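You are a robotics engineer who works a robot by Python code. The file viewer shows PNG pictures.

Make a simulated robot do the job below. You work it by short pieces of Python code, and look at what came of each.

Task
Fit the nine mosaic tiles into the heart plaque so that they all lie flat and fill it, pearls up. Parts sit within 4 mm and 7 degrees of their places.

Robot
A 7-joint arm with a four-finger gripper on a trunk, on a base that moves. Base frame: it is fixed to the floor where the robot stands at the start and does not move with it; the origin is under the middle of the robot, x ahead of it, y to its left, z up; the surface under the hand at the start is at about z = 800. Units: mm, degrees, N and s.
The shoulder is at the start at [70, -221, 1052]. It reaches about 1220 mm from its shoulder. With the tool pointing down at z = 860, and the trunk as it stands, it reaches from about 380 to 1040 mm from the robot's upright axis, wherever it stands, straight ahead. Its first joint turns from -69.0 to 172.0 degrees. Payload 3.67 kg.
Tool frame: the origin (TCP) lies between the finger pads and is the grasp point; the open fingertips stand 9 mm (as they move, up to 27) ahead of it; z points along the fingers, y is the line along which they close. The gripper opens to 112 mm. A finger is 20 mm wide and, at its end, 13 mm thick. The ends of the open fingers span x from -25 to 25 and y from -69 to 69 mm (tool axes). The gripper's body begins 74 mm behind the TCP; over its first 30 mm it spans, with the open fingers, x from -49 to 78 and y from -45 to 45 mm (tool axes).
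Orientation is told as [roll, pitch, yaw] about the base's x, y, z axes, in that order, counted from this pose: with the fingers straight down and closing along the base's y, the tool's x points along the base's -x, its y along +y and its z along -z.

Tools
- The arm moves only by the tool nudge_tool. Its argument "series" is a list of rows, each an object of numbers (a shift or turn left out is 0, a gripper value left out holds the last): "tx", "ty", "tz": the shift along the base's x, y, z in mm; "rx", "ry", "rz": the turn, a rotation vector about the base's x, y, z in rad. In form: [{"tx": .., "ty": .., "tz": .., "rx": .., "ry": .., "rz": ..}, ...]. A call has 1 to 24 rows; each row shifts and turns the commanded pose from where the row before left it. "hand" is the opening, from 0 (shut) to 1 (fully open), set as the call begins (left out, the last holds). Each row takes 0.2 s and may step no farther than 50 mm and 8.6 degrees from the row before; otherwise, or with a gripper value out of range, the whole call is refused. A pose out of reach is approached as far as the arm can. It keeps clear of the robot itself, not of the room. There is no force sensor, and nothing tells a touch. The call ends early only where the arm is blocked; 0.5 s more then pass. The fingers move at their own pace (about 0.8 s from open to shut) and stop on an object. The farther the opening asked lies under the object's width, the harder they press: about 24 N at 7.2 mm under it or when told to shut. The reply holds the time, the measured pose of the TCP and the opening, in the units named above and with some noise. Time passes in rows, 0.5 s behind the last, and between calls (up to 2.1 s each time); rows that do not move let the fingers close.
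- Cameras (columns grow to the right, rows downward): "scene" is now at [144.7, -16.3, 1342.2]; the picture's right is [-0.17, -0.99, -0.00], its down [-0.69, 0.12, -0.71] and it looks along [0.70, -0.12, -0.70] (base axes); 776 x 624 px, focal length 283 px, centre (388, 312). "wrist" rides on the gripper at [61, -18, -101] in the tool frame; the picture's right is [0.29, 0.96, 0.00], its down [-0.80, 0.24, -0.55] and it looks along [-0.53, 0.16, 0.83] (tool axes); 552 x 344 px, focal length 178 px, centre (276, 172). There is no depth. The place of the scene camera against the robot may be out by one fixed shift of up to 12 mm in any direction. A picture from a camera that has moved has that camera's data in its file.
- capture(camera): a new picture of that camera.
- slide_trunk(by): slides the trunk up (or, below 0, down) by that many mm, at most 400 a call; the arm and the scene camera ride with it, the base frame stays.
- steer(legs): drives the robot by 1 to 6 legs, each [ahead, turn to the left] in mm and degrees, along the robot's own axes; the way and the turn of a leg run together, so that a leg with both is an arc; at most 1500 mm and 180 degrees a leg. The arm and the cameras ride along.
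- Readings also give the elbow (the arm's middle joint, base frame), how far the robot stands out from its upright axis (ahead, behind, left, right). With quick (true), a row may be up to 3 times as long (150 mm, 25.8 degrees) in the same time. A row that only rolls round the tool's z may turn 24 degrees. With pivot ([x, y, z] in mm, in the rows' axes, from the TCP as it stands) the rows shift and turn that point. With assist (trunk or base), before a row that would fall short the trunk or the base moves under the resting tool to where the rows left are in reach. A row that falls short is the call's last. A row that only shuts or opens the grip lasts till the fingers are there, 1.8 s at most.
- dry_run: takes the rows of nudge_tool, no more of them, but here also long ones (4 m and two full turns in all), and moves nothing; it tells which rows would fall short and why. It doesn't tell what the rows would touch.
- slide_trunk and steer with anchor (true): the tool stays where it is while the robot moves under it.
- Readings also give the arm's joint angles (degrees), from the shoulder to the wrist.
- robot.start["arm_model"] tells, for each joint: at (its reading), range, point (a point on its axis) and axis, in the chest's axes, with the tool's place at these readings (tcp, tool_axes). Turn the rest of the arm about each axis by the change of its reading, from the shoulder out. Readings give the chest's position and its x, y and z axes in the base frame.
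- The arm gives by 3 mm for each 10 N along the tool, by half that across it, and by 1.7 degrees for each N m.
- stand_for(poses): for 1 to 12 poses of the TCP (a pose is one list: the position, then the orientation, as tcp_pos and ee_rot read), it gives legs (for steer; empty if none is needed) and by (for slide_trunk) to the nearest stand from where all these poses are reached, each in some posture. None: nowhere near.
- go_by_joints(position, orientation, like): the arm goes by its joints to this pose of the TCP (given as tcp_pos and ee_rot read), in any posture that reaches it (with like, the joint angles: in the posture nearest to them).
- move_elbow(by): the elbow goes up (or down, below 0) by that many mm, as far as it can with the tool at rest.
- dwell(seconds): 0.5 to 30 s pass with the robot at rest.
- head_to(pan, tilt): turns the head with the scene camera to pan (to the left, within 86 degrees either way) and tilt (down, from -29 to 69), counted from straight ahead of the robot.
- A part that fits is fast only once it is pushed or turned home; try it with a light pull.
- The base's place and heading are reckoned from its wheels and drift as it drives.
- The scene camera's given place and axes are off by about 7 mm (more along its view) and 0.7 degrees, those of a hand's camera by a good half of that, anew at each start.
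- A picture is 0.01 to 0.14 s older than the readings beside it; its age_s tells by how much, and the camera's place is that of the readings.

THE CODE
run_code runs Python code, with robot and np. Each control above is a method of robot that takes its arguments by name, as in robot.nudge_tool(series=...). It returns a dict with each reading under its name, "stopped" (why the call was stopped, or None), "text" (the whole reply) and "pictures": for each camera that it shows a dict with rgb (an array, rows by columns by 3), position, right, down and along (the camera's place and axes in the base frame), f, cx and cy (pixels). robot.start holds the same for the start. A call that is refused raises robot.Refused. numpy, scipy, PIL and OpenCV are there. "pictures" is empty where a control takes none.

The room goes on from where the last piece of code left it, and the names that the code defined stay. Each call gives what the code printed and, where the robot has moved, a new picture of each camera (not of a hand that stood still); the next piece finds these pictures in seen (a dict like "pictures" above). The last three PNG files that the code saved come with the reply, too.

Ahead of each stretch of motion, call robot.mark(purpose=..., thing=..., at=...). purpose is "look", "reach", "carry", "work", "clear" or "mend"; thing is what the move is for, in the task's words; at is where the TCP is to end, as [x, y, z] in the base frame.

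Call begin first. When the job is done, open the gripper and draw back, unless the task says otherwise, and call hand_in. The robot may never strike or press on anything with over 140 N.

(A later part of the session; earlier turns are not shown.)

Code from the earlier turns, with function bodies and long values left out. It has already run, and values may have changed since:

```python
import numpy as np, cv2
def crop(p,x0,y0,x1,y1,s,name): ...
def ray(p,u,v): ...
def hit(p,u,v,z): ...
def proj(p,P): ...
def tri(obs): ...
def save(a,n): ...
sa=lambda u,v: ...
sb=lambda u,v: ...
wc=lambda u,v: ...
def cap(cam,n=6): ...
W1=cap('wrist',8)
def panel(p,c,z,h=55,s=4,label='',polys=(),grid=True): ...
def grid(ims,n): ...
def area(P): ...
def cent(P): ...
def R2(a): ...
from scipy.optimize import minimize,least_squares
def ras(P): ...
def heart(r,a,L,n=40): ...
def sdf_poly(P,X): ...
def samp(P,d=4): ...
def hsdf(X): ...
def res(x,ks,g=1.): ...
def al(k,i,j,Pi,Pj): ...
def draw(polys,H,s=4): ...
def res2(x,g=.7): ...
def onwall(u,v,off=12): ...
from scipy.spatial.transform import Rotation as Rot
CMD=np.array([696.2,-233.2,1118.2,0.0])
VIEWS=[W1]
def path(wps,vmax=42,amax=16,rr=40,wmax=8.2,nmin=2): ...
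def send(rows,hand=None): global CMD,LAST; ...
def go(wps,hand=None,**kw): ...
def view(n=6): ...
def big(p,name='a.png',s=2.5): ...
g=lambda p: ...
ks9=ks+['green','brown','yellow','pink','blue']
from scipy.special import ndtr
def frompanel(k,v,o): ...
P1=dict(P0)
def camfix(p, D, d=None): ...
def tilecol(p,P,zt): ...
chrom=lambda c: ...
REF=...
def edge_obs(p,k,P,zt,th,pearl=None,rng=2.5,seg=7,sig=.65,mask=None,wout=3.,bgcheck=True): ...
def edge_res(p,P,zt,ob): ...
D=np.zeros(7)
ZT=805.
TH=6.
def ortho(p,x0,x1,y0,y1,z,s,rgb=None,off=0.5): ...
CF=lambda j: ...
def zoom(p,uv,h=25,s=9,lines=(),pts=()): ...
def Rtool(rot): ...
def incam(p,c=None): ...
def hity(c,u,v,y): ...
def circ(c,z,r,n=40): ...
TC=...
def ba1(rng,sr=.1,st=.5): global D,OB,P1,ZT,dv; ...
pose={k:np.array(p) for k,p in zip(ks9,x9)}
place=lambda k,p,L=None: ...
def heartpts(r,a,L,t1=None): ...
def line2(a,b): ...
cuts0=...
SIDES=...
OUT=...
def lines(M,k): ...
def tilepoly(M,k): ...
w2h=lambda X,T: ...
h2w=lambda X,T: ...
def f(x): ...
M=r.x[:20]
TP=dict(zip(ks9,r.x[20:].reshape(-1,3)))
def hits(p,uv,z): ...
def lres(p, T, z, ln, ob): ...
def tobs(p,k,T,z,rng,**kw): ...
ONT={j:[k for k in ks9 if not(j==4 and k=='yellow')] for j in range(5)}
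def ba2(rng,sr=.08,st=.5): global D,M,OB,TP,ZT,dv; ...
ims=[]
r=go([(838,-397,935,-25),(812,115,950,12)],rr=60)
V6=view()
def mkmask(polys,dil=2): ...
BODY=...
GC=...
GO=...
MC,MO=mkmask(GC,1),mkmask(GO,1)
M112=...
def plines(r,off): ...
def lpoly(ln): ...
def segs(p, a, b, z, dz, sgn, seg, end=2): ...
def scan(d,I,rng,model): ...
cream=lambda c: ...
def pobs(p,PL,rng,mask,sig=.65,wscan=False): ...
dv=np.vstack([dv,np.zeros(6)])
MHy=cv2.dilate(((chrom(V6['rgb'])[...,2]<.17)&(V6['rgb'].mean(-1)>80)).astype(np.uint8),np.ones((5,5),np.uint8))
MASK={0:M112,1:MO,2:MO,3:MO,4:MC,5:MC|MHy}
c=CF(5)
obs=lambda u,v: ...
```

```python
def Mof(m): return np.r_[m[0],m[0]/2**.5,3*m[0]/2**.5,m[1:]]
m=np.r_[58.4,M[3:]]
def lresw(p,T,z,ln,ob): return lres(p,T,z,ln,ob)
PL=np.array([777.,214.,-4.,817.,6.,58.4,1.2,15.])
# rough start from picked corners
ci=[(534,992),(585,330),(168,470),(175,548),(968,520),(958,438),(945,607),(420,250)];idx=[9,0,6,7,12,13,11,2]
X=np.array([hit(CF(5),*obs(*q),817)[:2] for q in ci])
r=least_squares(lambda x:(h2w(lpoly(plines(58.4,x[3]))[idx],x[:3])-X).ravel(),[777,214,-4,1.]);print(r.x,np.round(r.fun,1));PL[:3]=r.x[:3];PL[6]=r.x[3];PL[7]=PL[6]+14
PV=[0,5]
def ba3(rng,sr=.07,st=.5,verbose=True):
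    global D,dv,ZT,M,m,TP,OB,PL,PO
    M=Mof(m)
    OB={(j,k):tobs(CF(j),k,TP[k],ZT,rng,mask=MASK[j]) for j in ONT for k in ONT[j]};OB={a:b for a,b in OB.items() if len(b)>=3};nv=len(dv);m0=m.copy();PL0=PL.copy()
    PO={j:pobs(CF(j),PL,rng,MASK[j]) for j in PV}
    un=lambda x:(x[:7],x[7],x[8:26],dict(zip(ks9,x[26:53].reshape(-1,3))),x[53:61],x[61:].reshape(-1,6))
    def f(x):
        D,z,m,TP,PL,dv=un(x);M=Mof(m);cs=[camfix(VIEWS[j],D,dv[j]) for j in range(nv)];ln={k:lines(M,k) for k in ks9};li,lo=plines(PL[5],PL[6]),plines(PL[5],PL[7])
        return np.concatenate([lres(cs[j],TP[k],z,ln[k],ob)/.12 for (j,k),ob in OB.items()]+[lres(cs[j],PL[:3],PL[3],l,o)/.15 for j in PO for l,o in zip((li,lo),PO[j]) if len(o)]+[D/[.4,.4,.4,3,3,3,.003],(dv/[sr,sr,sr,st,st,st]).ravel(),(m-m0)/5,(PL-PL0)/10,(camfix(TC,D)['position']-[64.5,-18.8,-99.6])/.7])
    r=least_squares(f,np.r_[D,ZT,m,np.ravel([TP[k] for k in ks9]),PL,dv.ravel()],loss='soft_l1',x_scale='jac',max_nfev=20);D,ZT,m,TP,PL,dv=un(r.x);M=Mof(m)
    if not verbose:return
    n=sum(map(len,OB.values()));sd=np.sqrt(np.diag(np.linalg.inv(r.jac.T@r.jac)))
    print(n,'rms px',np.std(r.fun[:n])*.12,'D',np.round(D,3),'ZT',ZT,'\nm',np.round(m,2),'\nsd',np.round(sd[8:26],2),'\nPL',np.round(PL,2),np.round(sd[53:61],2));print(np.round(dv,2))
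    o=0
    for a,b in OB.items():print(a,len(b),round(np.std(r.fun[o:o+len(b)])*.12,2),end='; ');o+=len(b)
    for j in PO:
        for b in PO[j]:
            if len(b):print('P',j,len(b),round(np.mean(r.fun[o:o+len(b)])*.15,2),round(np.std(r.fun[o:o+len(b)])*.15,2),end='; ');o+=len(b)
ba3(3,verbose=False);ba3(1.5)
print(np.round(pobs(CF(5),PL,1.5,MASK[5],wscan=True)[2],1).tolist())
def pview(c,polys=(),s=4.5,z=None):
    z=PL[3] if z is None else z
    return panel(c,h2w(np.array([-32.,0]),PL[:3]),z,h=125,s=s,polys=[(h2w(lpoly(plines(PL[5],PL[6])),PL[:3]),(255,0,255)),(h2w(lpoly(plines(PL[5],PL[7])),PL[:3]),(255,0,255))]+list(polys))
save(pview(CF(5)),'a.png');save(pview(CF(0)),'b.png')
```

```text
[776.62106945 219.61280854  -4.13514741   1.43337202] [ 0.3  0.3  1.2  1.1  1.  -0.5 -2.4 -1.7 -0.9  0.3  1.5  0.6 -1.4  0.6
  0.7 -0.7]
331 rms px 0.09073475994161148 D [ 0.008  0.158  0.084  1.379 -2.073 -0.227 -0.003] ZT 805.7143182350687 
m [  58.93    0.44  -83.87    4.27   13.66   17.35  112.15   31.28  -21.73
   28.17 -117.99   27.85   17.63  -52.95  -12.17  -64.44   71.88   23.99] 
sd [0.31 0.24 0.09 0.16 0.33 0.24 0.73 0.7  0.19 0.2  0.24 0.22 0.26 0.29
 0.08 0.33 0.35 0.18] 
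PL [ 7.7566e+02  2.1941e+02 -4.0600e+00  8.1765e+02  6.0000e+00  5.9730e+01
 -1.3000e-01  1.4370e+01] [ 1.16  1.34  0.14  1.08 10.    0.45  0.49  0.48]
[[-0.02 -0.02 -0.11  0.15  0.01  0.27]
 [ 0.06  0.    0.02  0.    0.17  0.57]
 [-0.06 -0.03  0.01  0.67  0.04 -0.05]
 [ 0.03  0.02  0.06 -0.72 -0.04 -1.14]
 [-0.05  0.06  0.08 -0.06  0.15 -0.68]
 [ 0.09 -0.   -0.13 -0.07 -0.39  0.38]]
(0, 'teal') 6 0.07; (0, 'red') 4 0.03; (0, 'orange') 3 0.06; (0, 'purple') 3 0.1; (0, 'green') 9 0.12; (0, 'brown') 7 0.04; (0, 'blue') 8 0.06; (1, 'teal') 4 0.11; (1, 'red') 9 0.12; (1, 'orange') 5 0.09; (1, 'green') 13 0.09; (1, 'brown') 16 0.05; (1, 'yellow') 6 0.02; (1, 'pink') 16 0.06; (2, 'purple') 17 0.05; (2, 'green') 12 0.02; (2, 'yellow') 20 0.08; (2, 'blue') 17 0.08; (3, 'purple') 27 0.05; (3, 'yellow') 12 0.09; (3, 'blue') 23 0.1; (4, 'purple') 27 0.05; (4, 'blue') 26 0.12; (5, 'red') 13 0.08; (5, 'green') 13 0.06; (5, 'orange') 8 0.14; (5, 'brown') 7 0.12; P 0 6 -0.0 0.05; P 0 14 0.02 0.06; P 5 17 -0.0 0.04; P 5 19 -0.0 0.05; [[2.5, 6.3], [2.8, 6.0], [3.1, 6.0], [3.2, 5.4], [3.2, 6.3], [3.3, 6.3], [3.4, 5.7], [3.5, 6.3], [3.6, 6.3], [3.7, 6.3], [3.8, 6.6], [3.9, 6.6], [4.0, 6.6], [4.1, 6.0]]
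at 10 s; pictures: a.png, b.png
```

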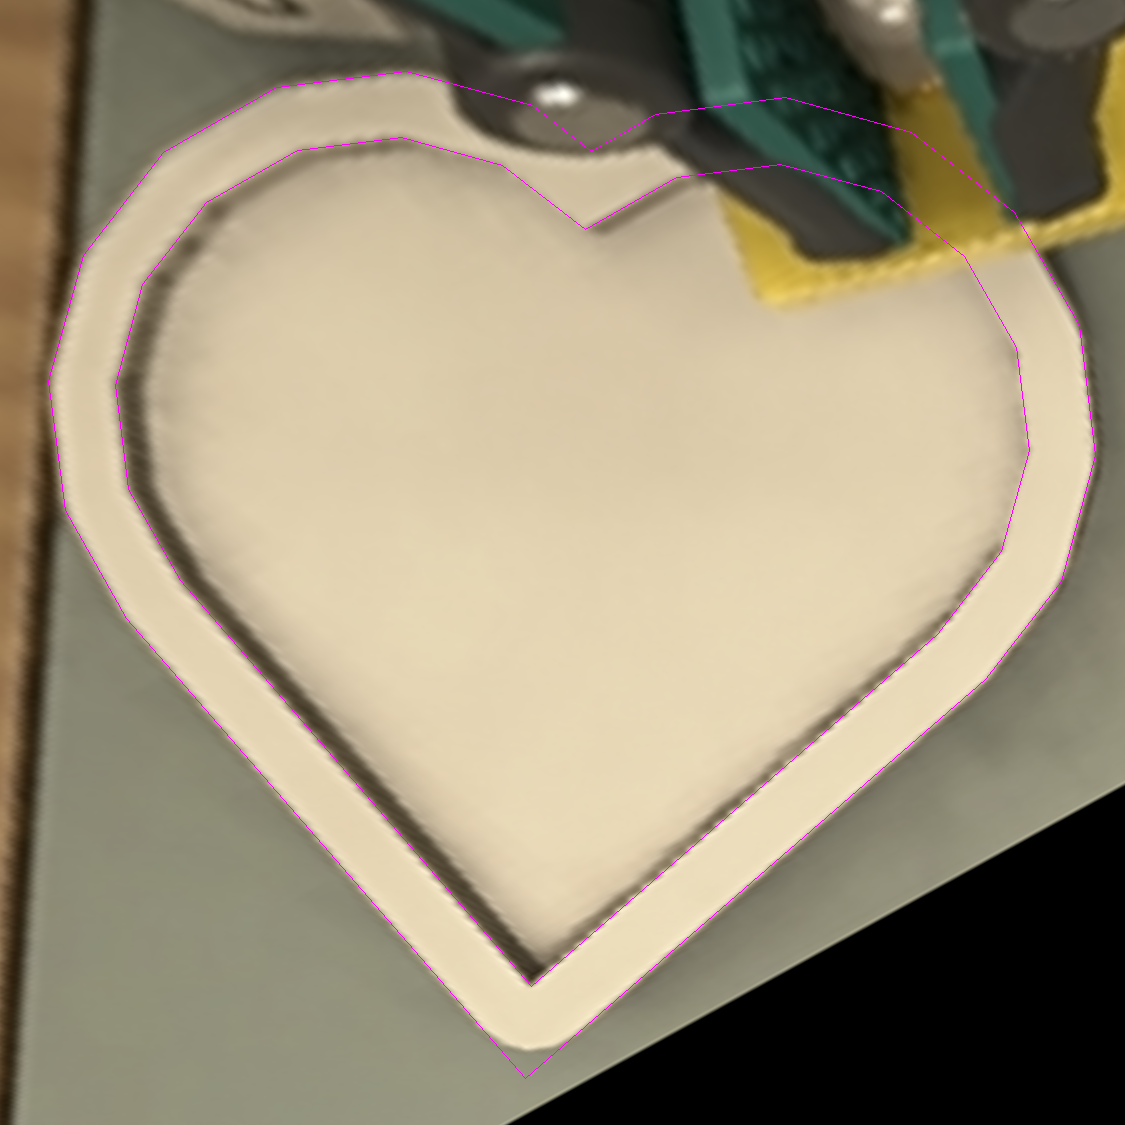

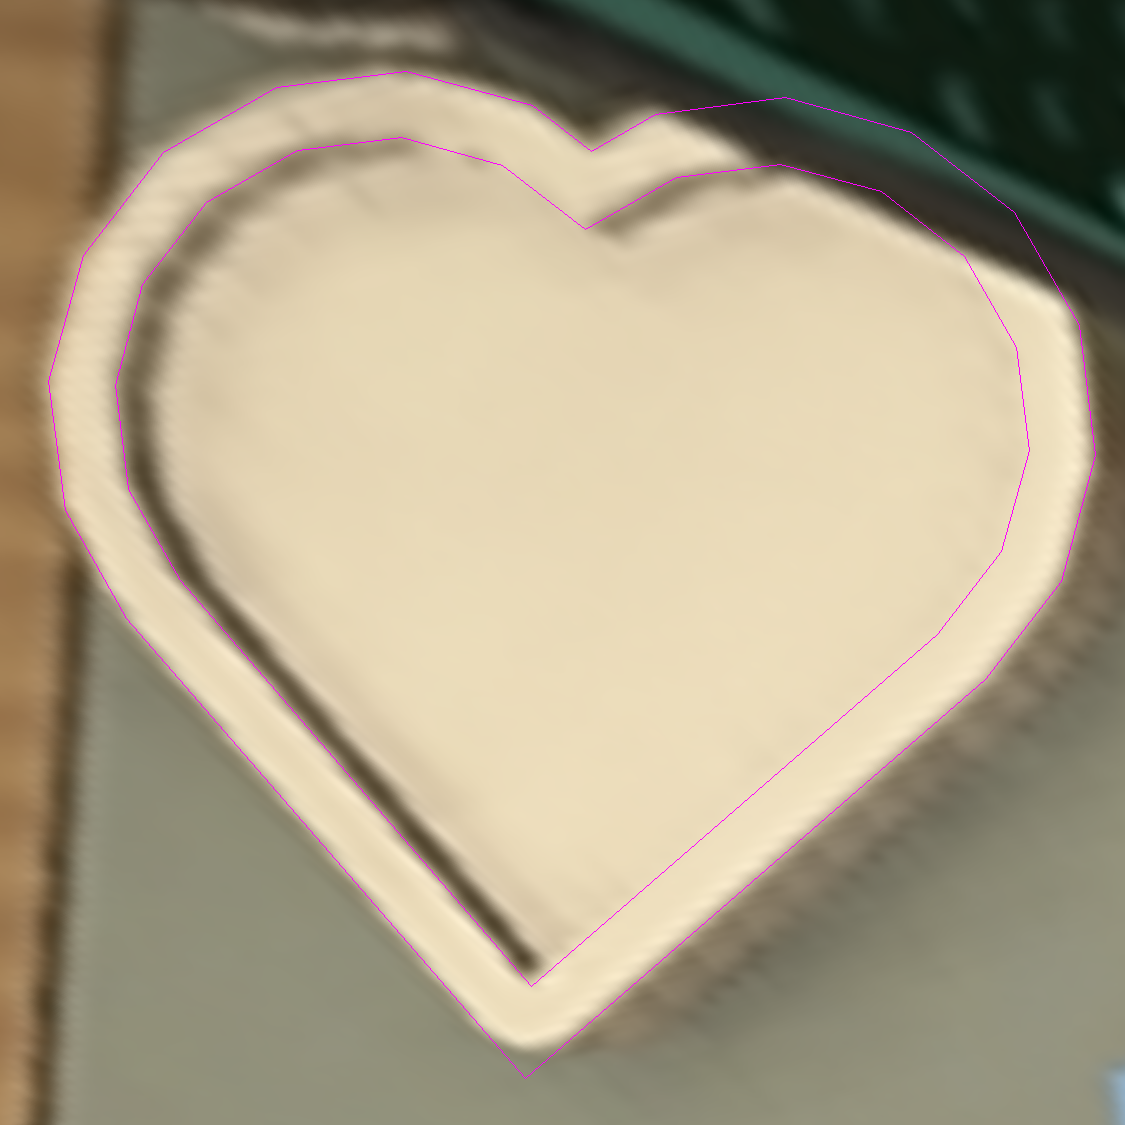

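```python
def Mcam(c): return np.stack([c['right'],c['down'],c['along']],1)
def fitpose(c,k,T0,z,mask,prior=(1.5,1.5,2.),rngs=(3,1.5),bg=False,wout=3.):
    # pose of one tile from one picture; the prior acts on its centroid and angle
    ce=cent(tilepoly(M,k)[0]);ln=lines(M,k);toT=lambda y:np.r_[y[:2]-R2(y[2])@ce,y[2]];y0=np.r_[h2w(ce,T0),T0[2]];y=y0.copy()
    for rng in rngs:
        o=tobs(c,k,toT(y),z,rng,mask=mask,bgcheck=bg,seg=5,wout=wout)
        if len(o)<2:return T0,dict(n=0,sd=np.array(prior),d=np.zeros(3),rms=0,ids=[],o=o)
        r=least_squares(lambda y:np.r_[lres(c,toT(y),z,ln,o)/.15,(y-y0)/prior],y,loss='soft_l1');y=r.x
    return toT(y),dict(n=len(o),ids=sorted(set(o[:,0].astype(int).tolist())),rms=round(float(np.std(r.fun[:-3])*.15),2),sd=np.round(np.sqrt(np.diag(np.linalg.inv(r.jac.T@r.jac))),2),d=np.round(y-y0,2),o=o)
sh=lambda i:{a:b for a,b in i.items() if a!='o'}
HOLD=dict(k='yellow',j=4,T=TP['yellow'].copy())
def inhand(j,**kw):
    c=dict(CF(HOLD['j']));c['rgb']=VIEWS[j]['rgb'];T,i=fitpose(c,HOLD['k'],HOLD['T'],ZT,MC,**kw);HOLD['T']=T;print('in hand',sh(i))
    W=h2w(tilepoly(M,HOLD['k'])[0],T);return zoom(c,(276,150),h=70,s=8,lines=[proj(c,np.c_[np.vstack([W,W[:1]]),np.full(len(W)+1,ZT)])],pts=i['o'][:,1:3])
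def held3(j,X,dz=0):
    # heart-frame points of the held tile -> world, at view j
    a,b=CF(HOLD['j']),CF(j);W=np.c_[h2w(np.atleast_2d(X),HOLD['T']),np.full(len(np.atleast_2d(X)),ZT+dz)]
    return (W-a['position'])@Mcam(a)@Mcam(b).T+b['position']
def heldpose(j):
    ce=cent(tilepoly(M,HOLD['k'])[0]);Q=held3(j,[ce,ce+[10,0]]);d=Q[1]-Q[0];return Q[0],np.degrees(np.arctan2(d[1],d[0]))
save(np.hstack([inhand(4),inhand(5)])[:,::1],'a.png')
ADJ=[('teal','red'),('teal','yellow'),('teal','pink'),('teal','orange'),('teal','green'),('red','yellow'),('yellow','pink'),('yellow','blue'),('pink','blue'),('pink','green'),('pink','brown'),('blue','brown'),('brown','green'),('green','purple'),('green','orange'),('orange','purple')]
def shapes():
    global SH,CE
    SH={k:tilepoly(M,k)[0] for k in ks9};CE={k:cent(P) for k,P in SH.items()}
shapes()
put=lambda k,e:(SH[k]-CE[k])@R2(e[2]).T+CE[k]+e[:2]   # e: offset of the centroid and turn, in the plaque's frame
def pairgap(a,b,ea,eb):
    cid=[i for i in SIDES[a] if i in SIDES[b] and SIDES[a][i]!=SIDES[b][i]][0]+100;E=[]
    for k,e in((a,ea),(b,eb)):
        P,ids=TPOLY[k];i=ids.index(cid);Q=put(k,e);E.append((Q[i],Q[(i+1)%len(Q)]))
    (a0,a1),(b0,b1)=E;t=(a1-a0)/np.linalg.norm(a1-a0);n=np.array([t[1],-t[0]]);s0,s1=(b0-a0)@t,(b1-a0)@t;g0,g1=(b0-a0)@n,(b1-a0)@n
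    lo,hi=max(0,min(s0,s1)),min(np.linalg.norm(a1-a0),max(s0,s1));return np.array([g0+(g1-g0)*(s-s0)/(s1-s0) for s in(lo,hi)])
def rimgap(k,e):
    Q=put(k,e);li=plines(PL[5],PL[6]);ids=TPOLY[k][1];o=[]
    for i,id in enumerate(ids):
        if id<100:
            for q in(Q[i],Q[(i+1)%len(Q)]):o.append(li[id][1]-li[id][0]@q)
    return np.array(o)
def layout(fixed={},wr=.35,wt=None):
    global TPOLY
    shapes();TPOLY={k:tilepoly(M,k) for k in ks9};fr=[k for k in ks9 if k not in fixed];nom={k:np.r_[CE[k]*(PL[5]/M[0]-1),0] for k in ks9}
    def gaps(x):
        E={**fixed,**dict(zip(fr,x.reshape(-1,3)))}
        return np.concatenate([pairgap(a,b,E[a],E[b])/(wt.get((a,b),1) if wt else 1) for a,b in ADJ if a in fr or b in fr]+[rimgap(k,E[k])/wr for k in fr if k!='pink'])
    x0=np.ravel([nom[k] for k in fr]);from scipy.special import logsumexp
    r=minimize(lambda x:logsumexp(-gaps(x)*3)/3+.002*np.sum((x-x0)**2),x0,method='BFGS')
    return {**fixed,**dict(zip(fr,r.x.reshape(-1,3)))},nom
def report(E):
    print('; '.join(f'{a}|{b} {np.round(pairgap(a,b,E[a],E[b]),1)}' for a,b in ADJ if a in E and b in E));print('rim',{k:round(float(rimgap(k,E[k]).min()),2) for k in E if k!='pink'})
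E,nom=layout();print({k:np.round(E[k]-nom[k],2) for k in E});report(E);report(nom)
print(heldpose(5),CMD,{k:np.round(h2w(CE[k]+E[k][:2],PL[:3]),1) for k in E})
for j,p in enumerate(VIEWS[1:],1):
    R=Rtool([0,0,p['cmd'][3]]);c=CF(j);print(j,np.round(R.T@(c['position']-p['cmd'][:3]),2),np.round(Rot.from_matrix(R.T@Mcam(c)@Mcam(camfix(TC,D)).T).as_rotvec()*57.3,2))
```

```text
in hand {'n': 17, 'ids': [101, 106, 107], 'rms': 0.12, 'sd': array([0.06, 0.08, 0.14]), 'd': array([ 0.16, -1.2 ,  1.84])}
in hand {'n': 14, 'ids': [101, 106, 107], 'rms': 0.28, 'sd': array([0.23, 0.24, 0.52]), 'd': array([-0.58,  0.05,  0.28])}
{'teal': array([-0.16,  0.12, -0.06]), 'red': array([-0.21, -0.06,  0.01]), 'orange': array([-0.2 , -0.07, -0.04]), 'purple': array([-0.28,  0.06, -0.11]), 'green': array([-0.15,  0.14, -0.06]), 'brown': array([0.15, 0.02, 0.  ]), 'yellow': array([-0.11, -0.18, -0.09]), 'pink': array([-0.14, -0.01, -0.12]), 'blue': array([-0.02, -0.13,  0.01])}
teal|red [1.  0.9]; teal|yellow [1.2 1.2]; teal|pink [1.3 1.4]; teal|orange [1.4 1.4]; teal|green [1.3 1.3]; red|yellow [0.9 1. ]; yellow|pink [0.9 0.9]; yellow|blue [1.1 1. ]; pink|blue [1.1 1. ]; pink|green [1.1 1. ]; pink|brown [1.2 1.2]; blue|brown [1.1 1.1]; brown|green [0.8 0.9]; green|purple [0.9 1. ]; green|orange [1.1 1. ]; orange|purple [0.9 1. ]
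rim {'teal': 0.53, 'red': 0.55, 'orange': 0.53, 'purple': 0.54, 'green': 0.79, 'brown': 0.41, 'yellow': 0.56, 'blue': 0.39}
teal|red [1.1 1.1]; teal|yellow [1.1 1.1]; teal|pink [1.3 1.3]; teal|orange [1.2 1.2]; teal|green [1.3 1.3]; red|yellow [1. 1.]; yellow|pink [1.1 1.1]; yellow|blue [1.1 1.1]; pink|blue [1.2 1.2]; pink|green [1.2 1.2]; pink|brown [1.1 1.1]; blue|brown [1.3 1.3]; brown|green [1.1 1.1]; green|purple [1. 1.]; green|orange [1. 1.]; orange|purple [1.1 1.1]
rim {'teal': 0.37, 'red': 0.39, 'orange': 0.33, 'purple': 0.37, 'green': 0.79, 'brown': 0.3, 'yellow': 0.52, 'blue': 0.32}
(array([810.98461431, 115.79899268, 919.14910988]), np.float64(-56.436002263054284)) [812. 115. 950.  12.] {'teal': array([812.7, 243.5]), 'red': array([803. , 288.7]), 'orange': array([812.8, 186.2]), 'purple': array([792.4, 144.8]), 'green': array([759.2, 178.9]), 'brown': array([710. , 181.9]), 'yellow': array([758.5, 281.1]), 'pink': array([747.1, 234.2]), 'blue': array([692.4, 242.9])}
1 [  64.56  -20.41 -102.12] [ 0.09  0.18 -0.12]
2 [ 63.74 -19.17 -99.4 ] [ 0.32  0.15 -0.05]
3 [ 64.45 -19.04 -98.7 ] [ 0.26  0.1  -0.07]
4 [ 64.18 -19.25 -99.46] [ 0.25  0.11 -0.07]
5 [  65.45  -18.07 -100.32] [-0.    0.12  0.01]
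at 10 s; pictures: none, as the robot has not moved
```

View /workdir/runs/start0/a.png

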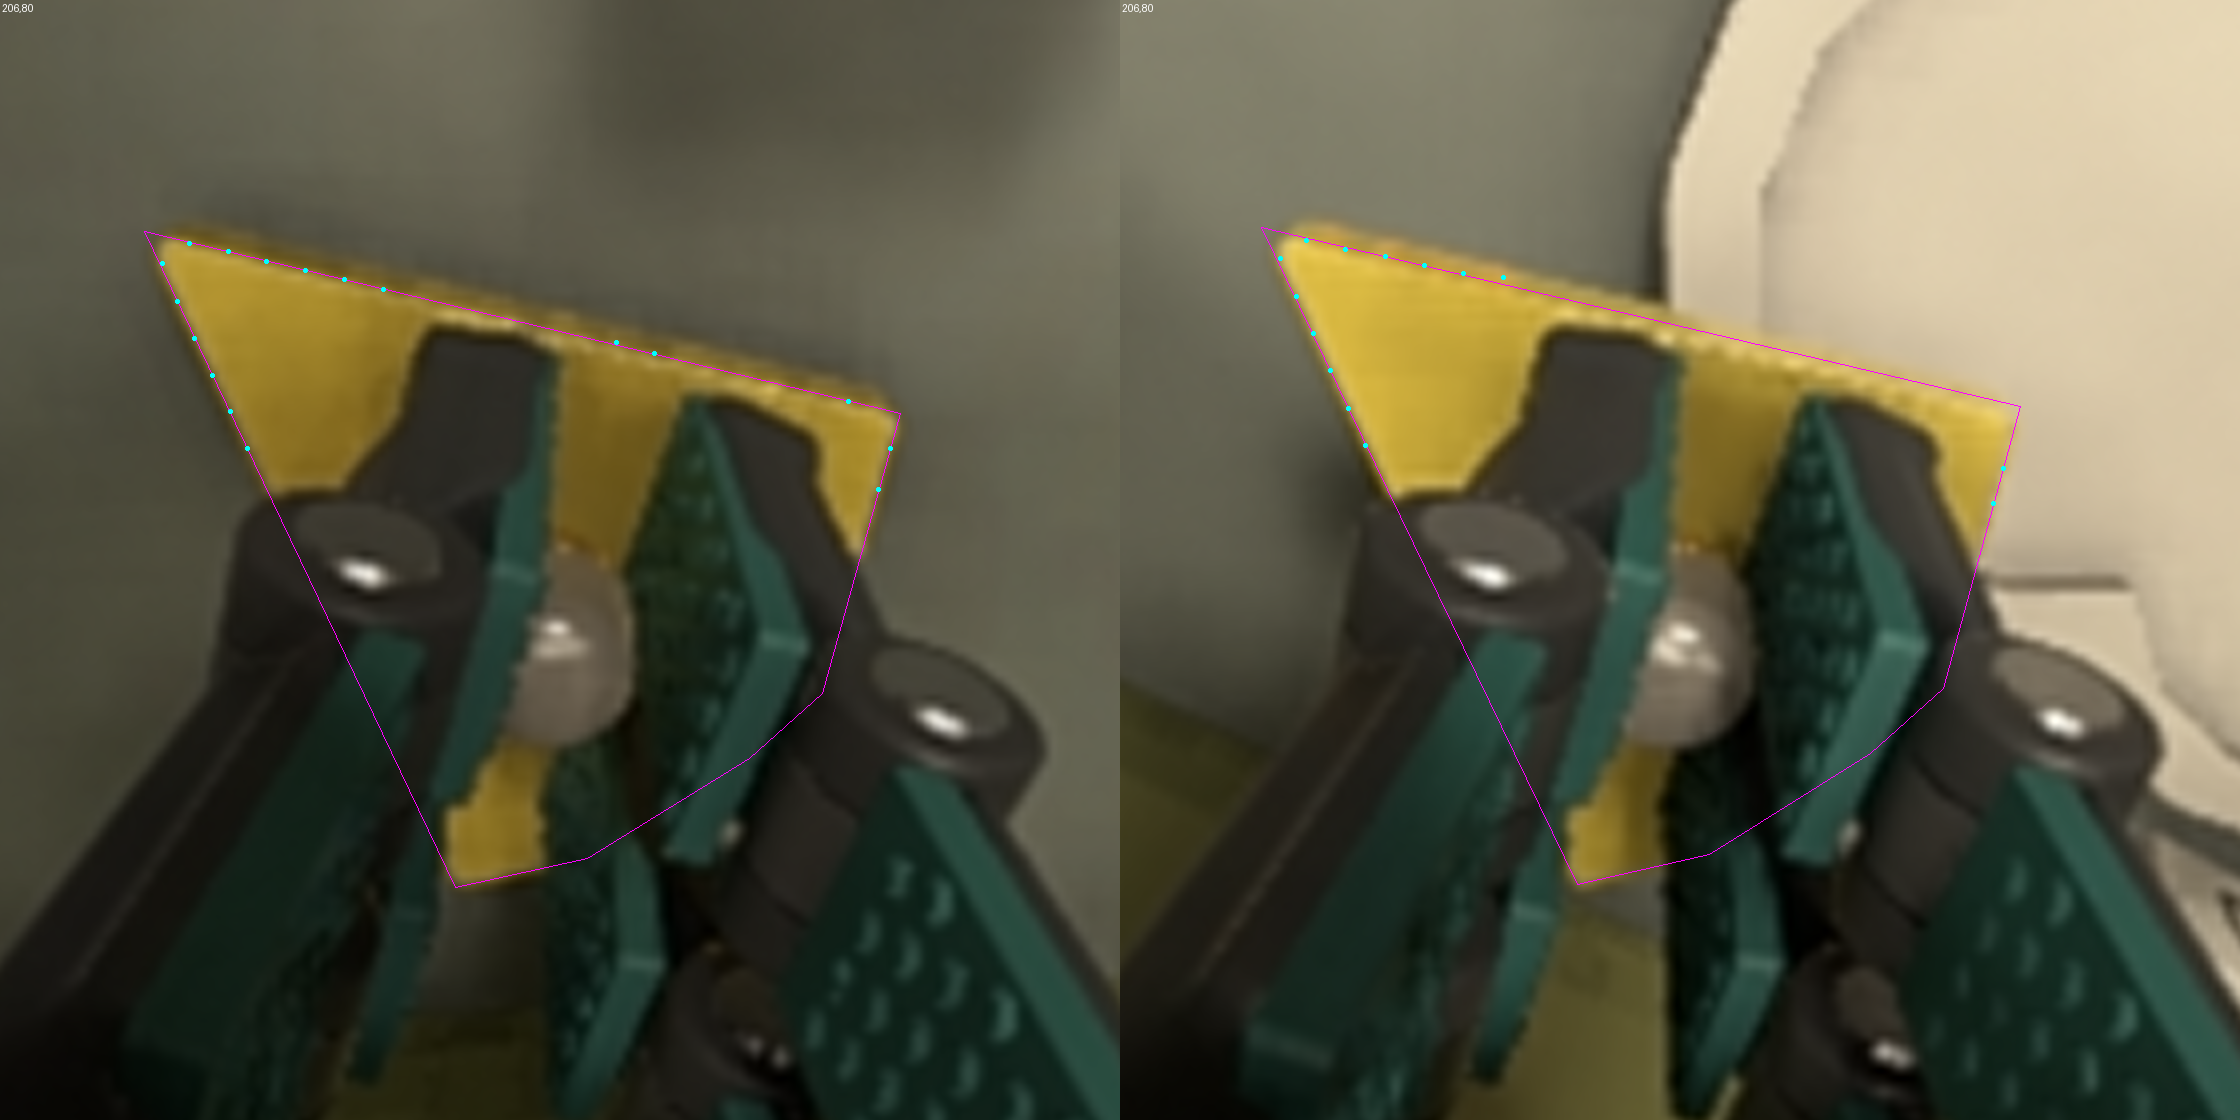

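```python
import inspect
def edge_obs(p,k,P,zt,th,pearl=None,rng=2.5,seg=7,sig=.65,mask=None,wout=3.,bgcheck=True):
    rgb=p['rgb'];out=[]
    pm=np.zeros(rgb.shape[:2],np.uint8) if mask is None else mask.copy()
    if pearl is not None: pm|=pearlmask(p,pearl,zt)
    for i in range(len(P)):
        for Mi,n,w,U,Vv,d in segs(p,P[i],P[(i+1)%len(P)],zt,th,1,seg,end=3):
            w=max(w,0);sel=(d>-2.5-rng*.5)&(d<w+wout+rng*.5)
            if sel.sum()<14 or pm[Vv[sel],U[sel]].mean()>.03:continue
            def mod(x):
                f1=ndtr(x/sig);f2=ndtr((x-w)/sig)
                return [(np.stack([1-f1+kk*(f1-f2),f2],1),kk) for kk in((.25,.35,.45,.6,.75,.9,1.05) if w>.3 else (.5,))]
            er,d0,c,kk=scan(d[sel],rgb[Vv[sel],U[sel]].astype(float),rng,mod);con=np.linalg.norm(c[0]-c[1])
            if abs(d0)>rng-.06 or con<20 or np.sqrt(er)>.11*con+1 or np.linalg.norm(chrom(c[0])-REF[k])>.1:continue
            if np.linalg.norm(chrom(c[1])-[.36,.35,.29])>.06 or c[1].mean()<40:
                if bgcheck:continue
            out.append((i,*(Mi+n*d0),w))
    return out
def pearlmask(p,c,zt):
    pm=np.zeros((344,552),np.uint8)
    Q=np.vstack([circ(c,zt+z,r,14) for z,r in((0,7),(4,8.7),(19,8.7),(23,5))])
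    if ((Q-p['position'])@p['along']).min()>15:cv2.fillConvexPoly(pm,cv2.convexHull(np.round(proj(p,Q)-.5).astype(np.int32)),1)
    return pm
def scan(d,I,rng,model):
    d0=np.arange(-rng,rng+.01,.05);best=None;II=(I*I).sum()
    for G,tag in model(d[None,:]-d0[:,None]):
        G=G.transpose(0,2,1) if G.shape[1]!=len(d) or G.shape[2]==len(d) else G
        B=G.transpose(0,2,1)@I;c=np.linalg.solve(G.transpose(0,2,1)@G+1e-6*np.eye(G.shape[2]),B);er=(II-(c*B).sum((1,2)))/I.size;i=er.argmin()
        if best is None or er[i]<best[0]:best=(max(er[i],0),d0[i],c[i],tag)
    return best
HOLD['T']=TP['yellow'].copy();inhand(4);T4=HOLD['T'].copy();inhand(5);HOLD['T']=T4
def aim(j,e,ztop):
    # command that brings the held tile to offset e in the plaque, its top at ztop
    k=HOLD['k'];c,an=heldpose(j);tg=h2w(CE[k]+e[:2],PL[:3]);da=(PL[2]+e[2]-an+180)%360-180
    cf=CF(j);Tc=camfix(TC,D);tcp=cf['position']-Mcam(cf)@Mcam(Tc).T@Tc['position'];cm=VIEWS[j]['cmd']
    new=tg-R2(da)@(c[:2]-tcp[:2]);return np.r_[cm[:2]+new-tcp[:2],cm[2]+ztop-c[2],cm[3]+da]
e=E['yellow']+[.5,-1.1,0];t=aim(5,e,PL[3]+4+TH);print(t)
r=go([(t[0]+3,t[1]-10,t[2]+35,t[3]-4),t],vmax=36,amax=13)
V7=view();big(V7)
```

```text
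in hand {'n': 17, 'ids': [101, 106, 107], 'rms': 0.06, 'sd': array([0.05, 0.07, 0.11]), 'd': array([ 0.11, -1.11,  2.02])}
in hand {'n': 15, 'ids': [101, 106, 107], 'rms': 0.2, 'sd': array([0.13, 0.15, 0.27]), 'd': array([ 0.5 , -0.78, -1.53])}
[760.0751615  278.70514751 858.49981205  64.3870755 ]
t 12.2 rows 10 cmd [760.1 278.7 858.5  64.4] tcp [761.1, 278.6, 857.6] [0.2, 0.2, 64.5] open 11.7 stop None elbow [497.3, -60.0, 1300.3] J [123.3, -15.5, 42.2, 71.7, -31.7, -59.0, -10.0] chest [-0.2, 0.6, 1051.2]
at 12 s; pictures: scene, wrist, a.png
```

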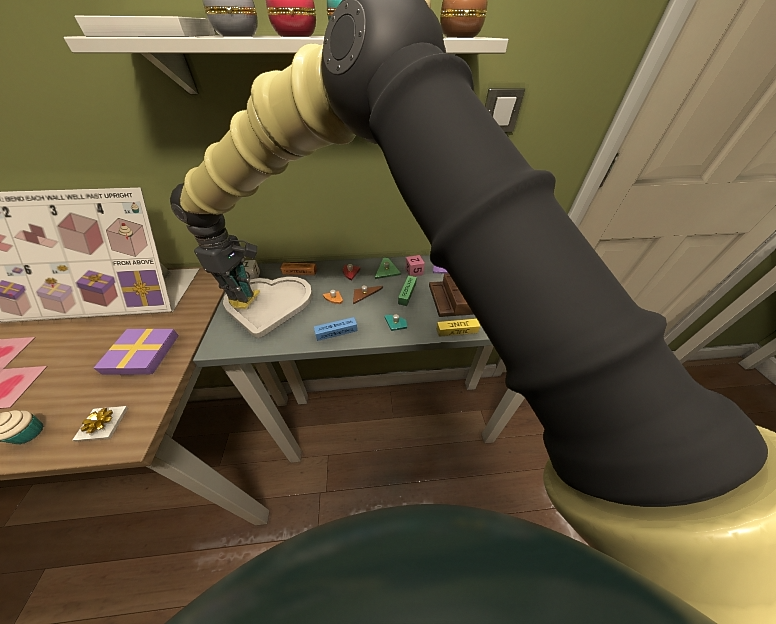

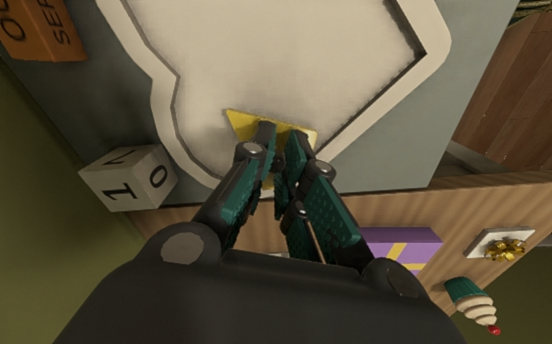

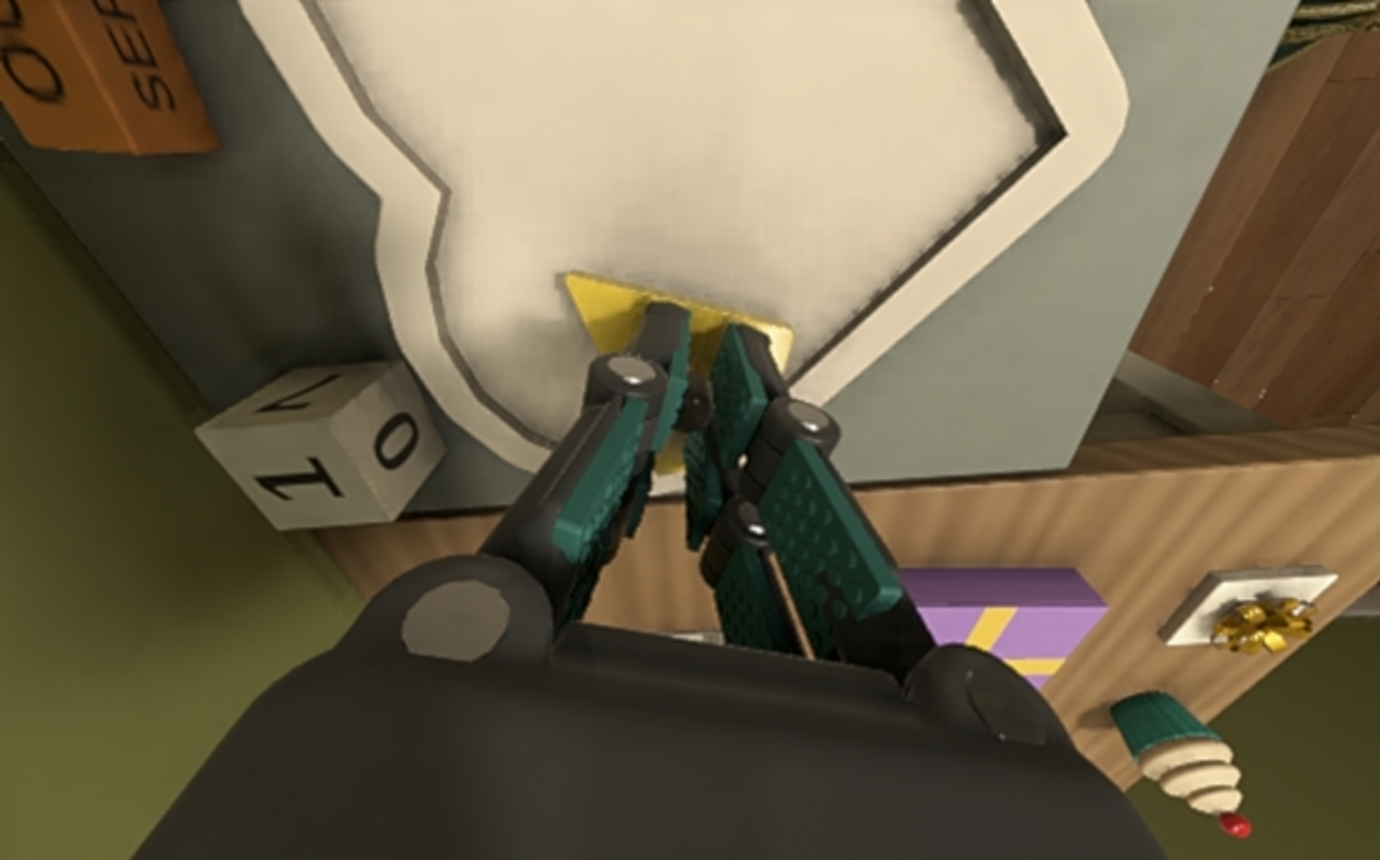

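```python
OBC={};POC={}
def measure(j,rng):
    for k in ONT.get(j,[]):
        o=tobs(CF(j),k,TP[k],ZT,rng,mask=MASK[j])
        if len(o)>=3:OBC[j,k]=o
        else:OBC.pop((j,k),None)
    if j in PV:POC[j]=pobs(CF(j),PL,rng,MASK[j])
SR,ST=.08,.6
from scipy.sparse import lil_matrix
def solve(verbose=True):
    global D,dv,ZT,M,m,TP,PL
    nv=len(dv);m0=m.copy();PL0=PL.copy()
    un=lambda x:(x[:7],x[7],x[8:26],dict(zip(ks9,x[26:53].reshape(-1,3))),x[53:61],x[61:].reshape(-1,6))
    blocks=[(j,k,o) for (j,k),o in OBC.items()]+[(j,w,o) for j in POC for w,o in enumerate(POC[j]) if len(o)]
    def f(x):
        D,z,m,TP,PL,dv=un(x);M=Mof(m);cs=[camfix(VIEWS[j],D,dv[j]) for j in range(nv)];ln={k:lines(M,k) for k in ks9};lp=plines(PL[5],PL[6]),plines(PL[5],PL[7])
        return np.concatenate([lres(cs[j],TP[k],z,ln[k],o)/.13 if isinstance(k,str) else lres(cs[j],PL[:3],PL[3],lp[k],o)/.15 for j,k,o in blocks]+[(dv/[SR,SR,SR,ST,ST,ST]).ravel(),D/[.4,.4,.4,3,3,3,.002],(m-m0)/5,(PL-PL0)/10,(camfix(TC,D)['position']-[64.5,-18.8,-99.6])/.7])
    x0=np.r_[D,ZT,m,np.ravel([TP[k] for k in ks9]),PL,dv.ravel()];rowv=np.concatenate([[j]*len(o) for j,k,o in blocks]+[np.repeat(np.arange(nv),6)])
    def jac(x):
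        f0=f(x);J=np.zeros((len(f0),len(x)))
        for i in range(61):
            h=1e-6 if i==6 else 1e-4;y=x.copy();y[i]+=h;J[:,i]=(f(y)-f0)/h
        for i in range(6):
            y=x.copy();y[61+i::6]+=1e-4;J[np.arange(len(rowv)),61+6*rowv+i]=((f(y)-f0)/1e-4)[:len(rowv)]
        return J
    r=least_squares(f,x0,jac=jac,loss='soft_l1',x_scale='jac',max_nfev=15,ftol=1e-5);D,ZT,m,TP,PL,dv=un(r.x);M=Mof(m);shapes()
    if not verbose:return
    sd=np.sqrt(np.diag(np.linalg.inv(r.jac.T@r.jac)));np.set_printoptions(suppress=True,linewidth=200)
    print('D',np.round(D,3),'ZT',round(ZT,2),'r,g',np.round(m[:2],2),np.round(sd[8:10],2),'PL',np.round(PL,2),np.round(sd[53:61],2));print('dv',np.round(dv[-3:],2))
    o=0
    for j,k,b in blocks:
        if j>=nv-2:print((j,k),len(b),round(np.mean(r.fun[o:o+len(b)])*.14,2),round(np.std(r.fun[o:o+len(b)])*.14,2),end='; ')
        o+=len(b)
    print()
def polymask(c,Q3,dil=2):
    mk=np.zeros((344,552),np.uint8)
    if ((Q3-c['position'])@c['along']).min()>15:cv2.fillConvexPoly(mk,cv2.convexHull(np.round(proj(c,Q3)-.5).astype(np.int32)),1)
    return cv2.dilate(mk,np.ones((2*dil+1,2*dil+1),np.uint8)) if dil else mk
def heldmask():
    c=CF(HOLD['j']);W=h2w(SH[HOLD['k']],HOLD['T']);return polymask(c,np.vstack([np.c_[W,np.full(len(W),z)] for z in(ZT,ZT-TH)]))
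def addview(tiles=(),plaque=False,mask=None,d0=None):
    global dv
    j=len(dv);assert len(VIEWS)==j+1;dv=np.vstack([dv,np.zeros(6) if d0 is None else d0]);ONT[j]=list(tiles);MASK[j]=mask
    if plaque:PV.append(j)
    measure(j,3.5);solve(False);measure(j,1.5);solve();return j
for j in range(6):measure(j,1.5)
j=addview(plaque=True,mask=MC|heldmask())
def herr(j,e):
    k=HOLD['k'];c,an=heldpose(j);cur=np.r_[w2h(c[:2],PL[:3])-CE[k],(an-PL[2]+180)%360-180];print(k,'offset',np.round(cur,2),'wanted',np.round(e,2),'top above rim',round(c[2]-PL[3],2));return cur
HOLD['T']=T4.copy();inhand(4);T4=HOLD['T'].copy();im=inhand(6);HOLD['T']=T4.copy()
E,nom=layout();report(E);herr(6,E['yellow'])
print(np.round(pobs(CF(6),PL,1.5,MASK[6],wscan=True)[2],1).tolist())
save(pview(CF(6)),'a.png');save(im,'b.png')
```

```text
D [ 0.067  0.135  0.063  1.308 -2.117 -0.255 -0.002] ZT 805.82 r,g [58.55  0.2 ] [0.32 0.25] PL [775.66 218.31  -4.19 817.68   6.    59.63   0.09  14.31] [ 0.85  0.82  0.11  0.94 10.    0.2   0.15  0.16]
dv [[-0.05  0.07  0.08 -0.07  0.26 -0.56]
 [ 0.08 -0.02 -0.18 -0.11 -0.66  0.42]
 [-0.12 -0.03  0.    0.03  0.01 -0.36]]
(5, 'red') 16 -0.03 0.07; (5, 'green') 14 -0.01 0.06; (5, 'orange') 9 -0.13 0.14; (5, 'brown') 6 -0.05 0.16; (5, 0) 17 -0.08 0.05; (5, 1) 19 0.06 0.06; (6, 0) 41 0.02 0.1; (6, 1) 40 -0.01 0.12; 
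in hand {'n': 18, 'ids': [6, 101, 106, 107], 'rms': 0.06, 'sd': array([0.05, 0.07, 0.1 ]), 'd': array([ 0.34, -0.01, -0.27])}
in hand {'n': 11, 'ids': [101, 107], 'rms': 0.04, 'sd': array([0.16, 0.19, 0.35]), 'd': array([ 0.34,  0.1 , -0.34])}
teal|red [1.1 1. ]; teal|yellow [1.3 1.3]; teal|pink [1.6 1.6]; teal|orange [1.5 1.5]; teal|green [1.4 1.4]; red|yellow [1.  1.1]; yellow|pink [1. 1.]; yellow|blue [1.2 1.2]; pink|blue [1.3 1.1]; pink|green [1.2 1.1]; pink|brown [1.3 1.3]; blue|brown [1.2 1.2]; brown|green [0.9 1. ]; green|purple [1.  1.1]; green|orange [1.2 1.1]; orange|purple [1.1 1.1]
rim {'teal': 0.56, 'red': 0.57, 'orange': 0.55, 'purple': 0.56, 'green': 1.08, 'brown': 0.43, 'yellow': 0.6, 'blue': 0.43}
yellow offset [-0.09  1.04 -0.2 ] wanted [-0.56  1.11 -0.08] top above rim 8.37
[[3.5, 6.6], [3.4, 6.6], [3.3, 6.6], [4.0, 6.6], [3.9, 6.6], [3.8, 6.0], [4.1, 6.6], [4.0, 6.3], [4.0, 6.6], [3.9, 6.9], [3.2, 6.0], [3.3, 5.7], [3.3, 6.0], [3.4, 6.0], [3.5, 6.3], [3.5, 6.3], [3.6, 6.0], [3.7, 6.0], [3.7, 6.0], [3.8, 6.3], [3.8, 6.0], [3.9, 6.3], [4.0, 6.0], [4.0, 6.3], [4.1, 6.6], [4.2, 3.6], [5.5, 3.6], [5.6, 3.6], [5.7, 3.6], [5.8, 3.6], [6.0, 3.6], [6.1, 3.6], [5.0, 6.9], [4.9, 6.9], [4.8, 6.6], [4.7, 6.9], [4.7, 6.6], [3.6, 6.6], [3.5, 6.3], [3.5, 6.3], [3.4, 6.6]]
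at 12 s; pictures: a.png, b.png
```

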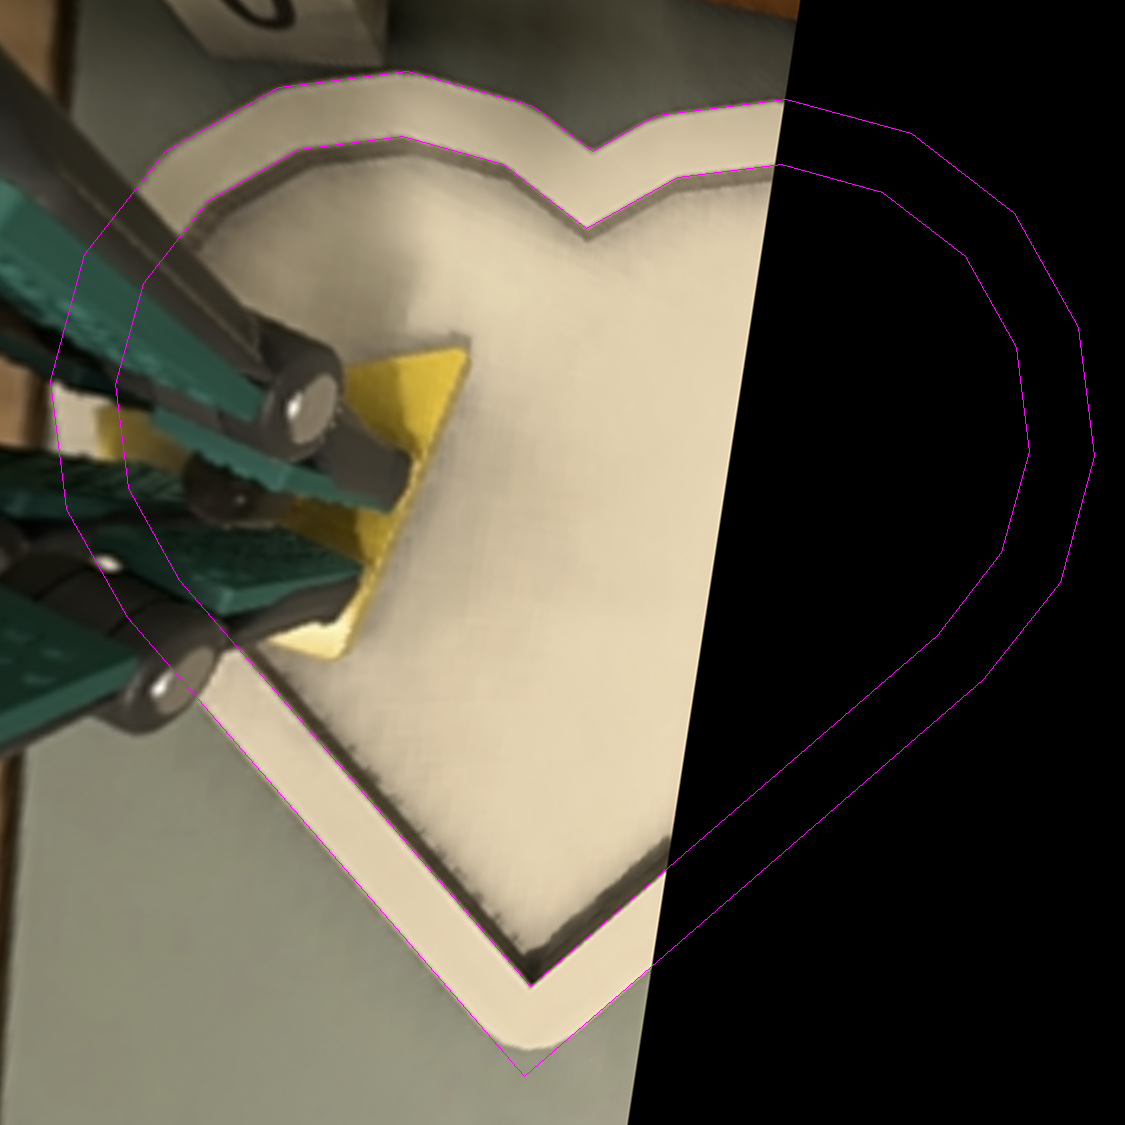

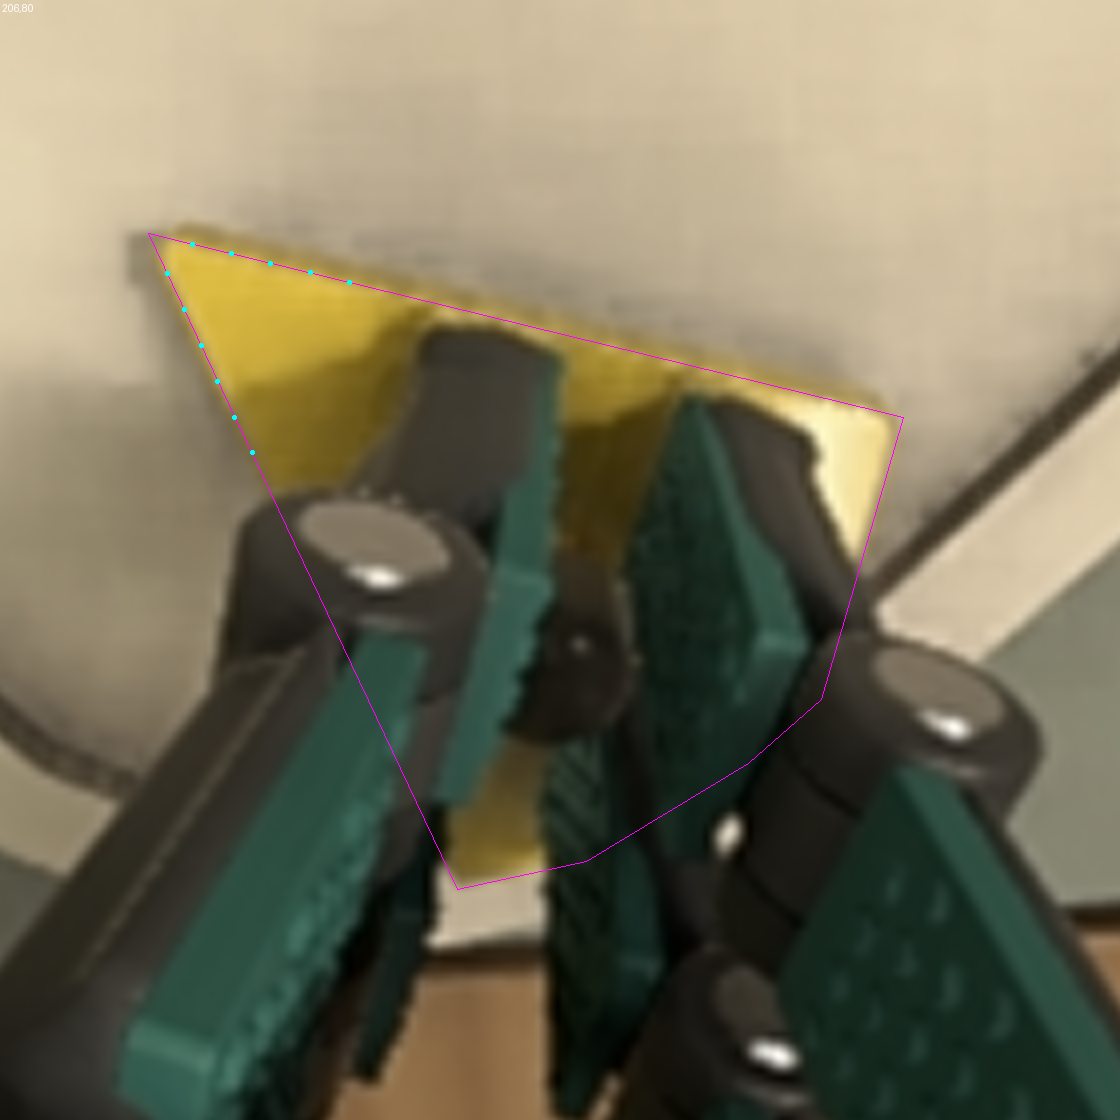

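```python
out=[]
for j in range(6):
    c=CF(j)
    for k in ONT[j]:
        if (j,k) not in OBC:continue
        W=h2w(SH[k],TP[k]);pm=MASK[j]|pearlmask(c,cent(W),ZT)
        for i in range(len(W)):
            for Mi,n,w,U,Vv,d in segs(c,W[i],W[(i+1)%len(W)],ZT,6,1,12,end=5):
                sel=(d>-3)&(d<w+3.5)
                if w<2.6 or pm[Vv[sel],U[sel]].mean()>.02:continue
                I=c['rgb'][Vv[sel],U[sel]].astype(float)
                mod=lambda x:[(np.stack([1-ndtr(x/sg),ndtr(x/sg)-ndtr((x-w*q)/sg),ndtr((x-w*q)/sg)],1),(q,sg)) for q in np.arange(.6,1.5,.025) for sg in(.5,.6,.7,.8)]
                er,d0,cc,tag=scan(d[sel],I,1.5,mod)
                if er<16:out.append((j,k,round(w,1),round(d0,2),round(tag[0]*6,1),tag[1],round(er**.5,1)))
for o in out:print(*o)
```

```text
1 red 2.9 0.3 5.4 0.7 3.6
2 green 4.9 -0.15 7.2 0.6 2.9
3 purple 4.8 -0.1 7.1 0.7 3.1
3 purple 4.6 -0.15 7.1 0.7 3.3
3 purple 4.4 -0.15 7.2 0.6 2.6
3 purple 4.3 -0.15 7.2 0.7 2.9
3 blue 4.4 -0.1 6.8 0.5 3.2
3 blue 4.5 -0.25 6.9 0.5 2.7
3 blue 4.7 -0.05 6.8 0.5 4.0
3 blue 2.9 -0.1 7.8 0.6 2.3
4 purple 4.7 -0.05 6.9 0.6 3.2
4 purple 4.6 -0.15 7.1 0.7 3.0
4 purple 4.4 -0.1 6.9 0.7 2.6
4 purple 4.2 -0.15 7.1 0.6 3.0
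4 blue 4.3 -0.05 6.8 0.5 3.7
4 blue 2.9 -0.1 6.9 0.7 2.4
5 green 3.3 0.15 8.9 0.6 2.1
5 green 3.4 0.0 8.3 0.8 2.1
5 green 3.5 -0.2 8.1 0.6 2.4
at 12 s; pictures: none, as the robot has not moved
```

```python
TH=6.9;PL[4]=6.2
for j in range(7):measure(j,1.5)
solve()
inhand(4);E,nom=layout();report(E);herr(6,E['yellow'])
ZP=lambda:PL[3]-PL[4]+TH
t=aim(6,E['yellow']+[.3,-.7,0],ZP()+.3);print(t)
r=go([t],vmax=6,amax=4)
V8=view()
j=addview(plaque=True,mask=MC|heldmask())
inhand(4);T4=HOLD['T'].copy();im=inhand(j);HOLD['T']=T4.copy()
E,nom=layout();herr(j,E['yellow'])
save(pview(CF(j),[(h2w(put('yellow',E['yellow']),PL[:3]),(0,255,255))]),'a.png')
```

```text
D [ 0.092  0.162  0.088  1.267 -2.085 -0.233 -0.001] ZT 805.83 r,g [58.65  0.39] [0.31 0.25] PL [775.67 218.38  -4.21 817.74   6.2   59.58   0.12  14.32] [ 0.86  0.81  0.11  0.93 10.    0.2   0.15  0.16]
dv [[-0.03  0.07  0.1  -0.18  0.24 -0.57]
 [ 0.06 -0.04 -0.17 -0.12 -0.6   0.53]
 [-0.1  -0.06 -0.02  0.04  0.03 -0.3 ]]
(5, 'red') 16 -0.01 0.07; (5, 'green') 14 -0.02 0.06; (5, 'orange') 9 -0.07 0.08; (5, 'brown') 6 -0.04 0.15; (5, 0) 17 -0.07 0.05; (5, 1) 19 0.05 0.05; (6, 0) 41 0.01 0.1; (6, 1) 40 -0.01 0.12; 
in hand {'n': 17, 'ids': [101, 106, 107], 'rms': 0.04, 'sd': array([0.05, 0.07, 0.1 ]), 'd': array([-0.28,  0.03,  0.07])}
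teal|red [1.2 1.1]; teal|yellow [1.4 1.4]; teal|pink [1.7 1.7]; teal|orange [1.5 1.5]; teal|green [1.5 1.5]; red|yellow [1.1 1.2]; yellow|pink [1.1 1.2]; yellow|blue [1.3 1.3]; pink|blue [1.4 1.2]; pink|green [1.3 1.2]; pink|brown [1.4 1.4]; blue|brown [1.3 1.3]; brown|green [1.  1.1]; green|purple [1.1 1.2]; green|orange [1.3 1.3]; orange|purple [1.2 1.2]
rim {'teal': 0.61, 'red': 0.61, 'orange': 0.59, 'purple': 0.6, 'green': 1.04, 'brown': 0.48, 'yellow': 0.64, 'blue': 0.47}
yellow offset [ 0.03  0.83 -0.15] wanted [-0.5   0.99 -0.08] top above rim 8.43
[759.80171902 278.18016621 851.07452491  64.45885882]
t 13.0 rows 3 cmd [759.8 278.2 851.1  64.5] tcp [760.2, 278.2, 851.6] [0.2, 0.2, 64.5] open 11.7 stop None elbow [500.4, -56.9, 1298.4] J [123.0, -15.6, 41.9, 72.1, -31.7, -58.4, -9.9] chest [-0.1, 0.6, 1051.2]
D [ 0.084  0.147  0.086  1.44  -2.115 -0.253 -0.001] ZT 805.8 r,g [58.68  0.39] [0.31 0.25] PL [775.86 218.82  -4.22 817.7    6.2   59.68   0.07  14.25] [ 0.8   0.82  0.1   0.89 10.    0.18  0.1   0.12]
dv [[ 0.08 -0.05 -0.18 -0.   -0.44  0.65]
 [-0.1  -0.08 -0.02  0.25  0.43 -0.22]
 [-0.02 -0.04  0.01 -0.32 -0.64 -0.34]]
(6, 0) 41 -0.0 0.09; (6, 1) 40 0.01 0.12; (7, 0) 43 0.01 0.09; (7, 1) 39 -0.0 0.11; 
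in hand {'n': 18, 'ids': [6, 101, 106, 107], 'rms': 0.05, 'sd': array([0.05, 0.07, 0.11]), 'd': array([ 0.09,  0.17, -0.03])}
in hand {'n': 8, 'ids': [101, 107], 'rms': 0.05, 'sd': array([0.1 , 0.13, 0.21]), 'd': array([ 0.44,  0.08, -0.4 ])}
yellow offset [-1.08  0.13 -0.2 ] wanted [-0.53  1.04 -0.08] top above rim 1.97
at 13 s; pictures: scene, wrist, a.png
```

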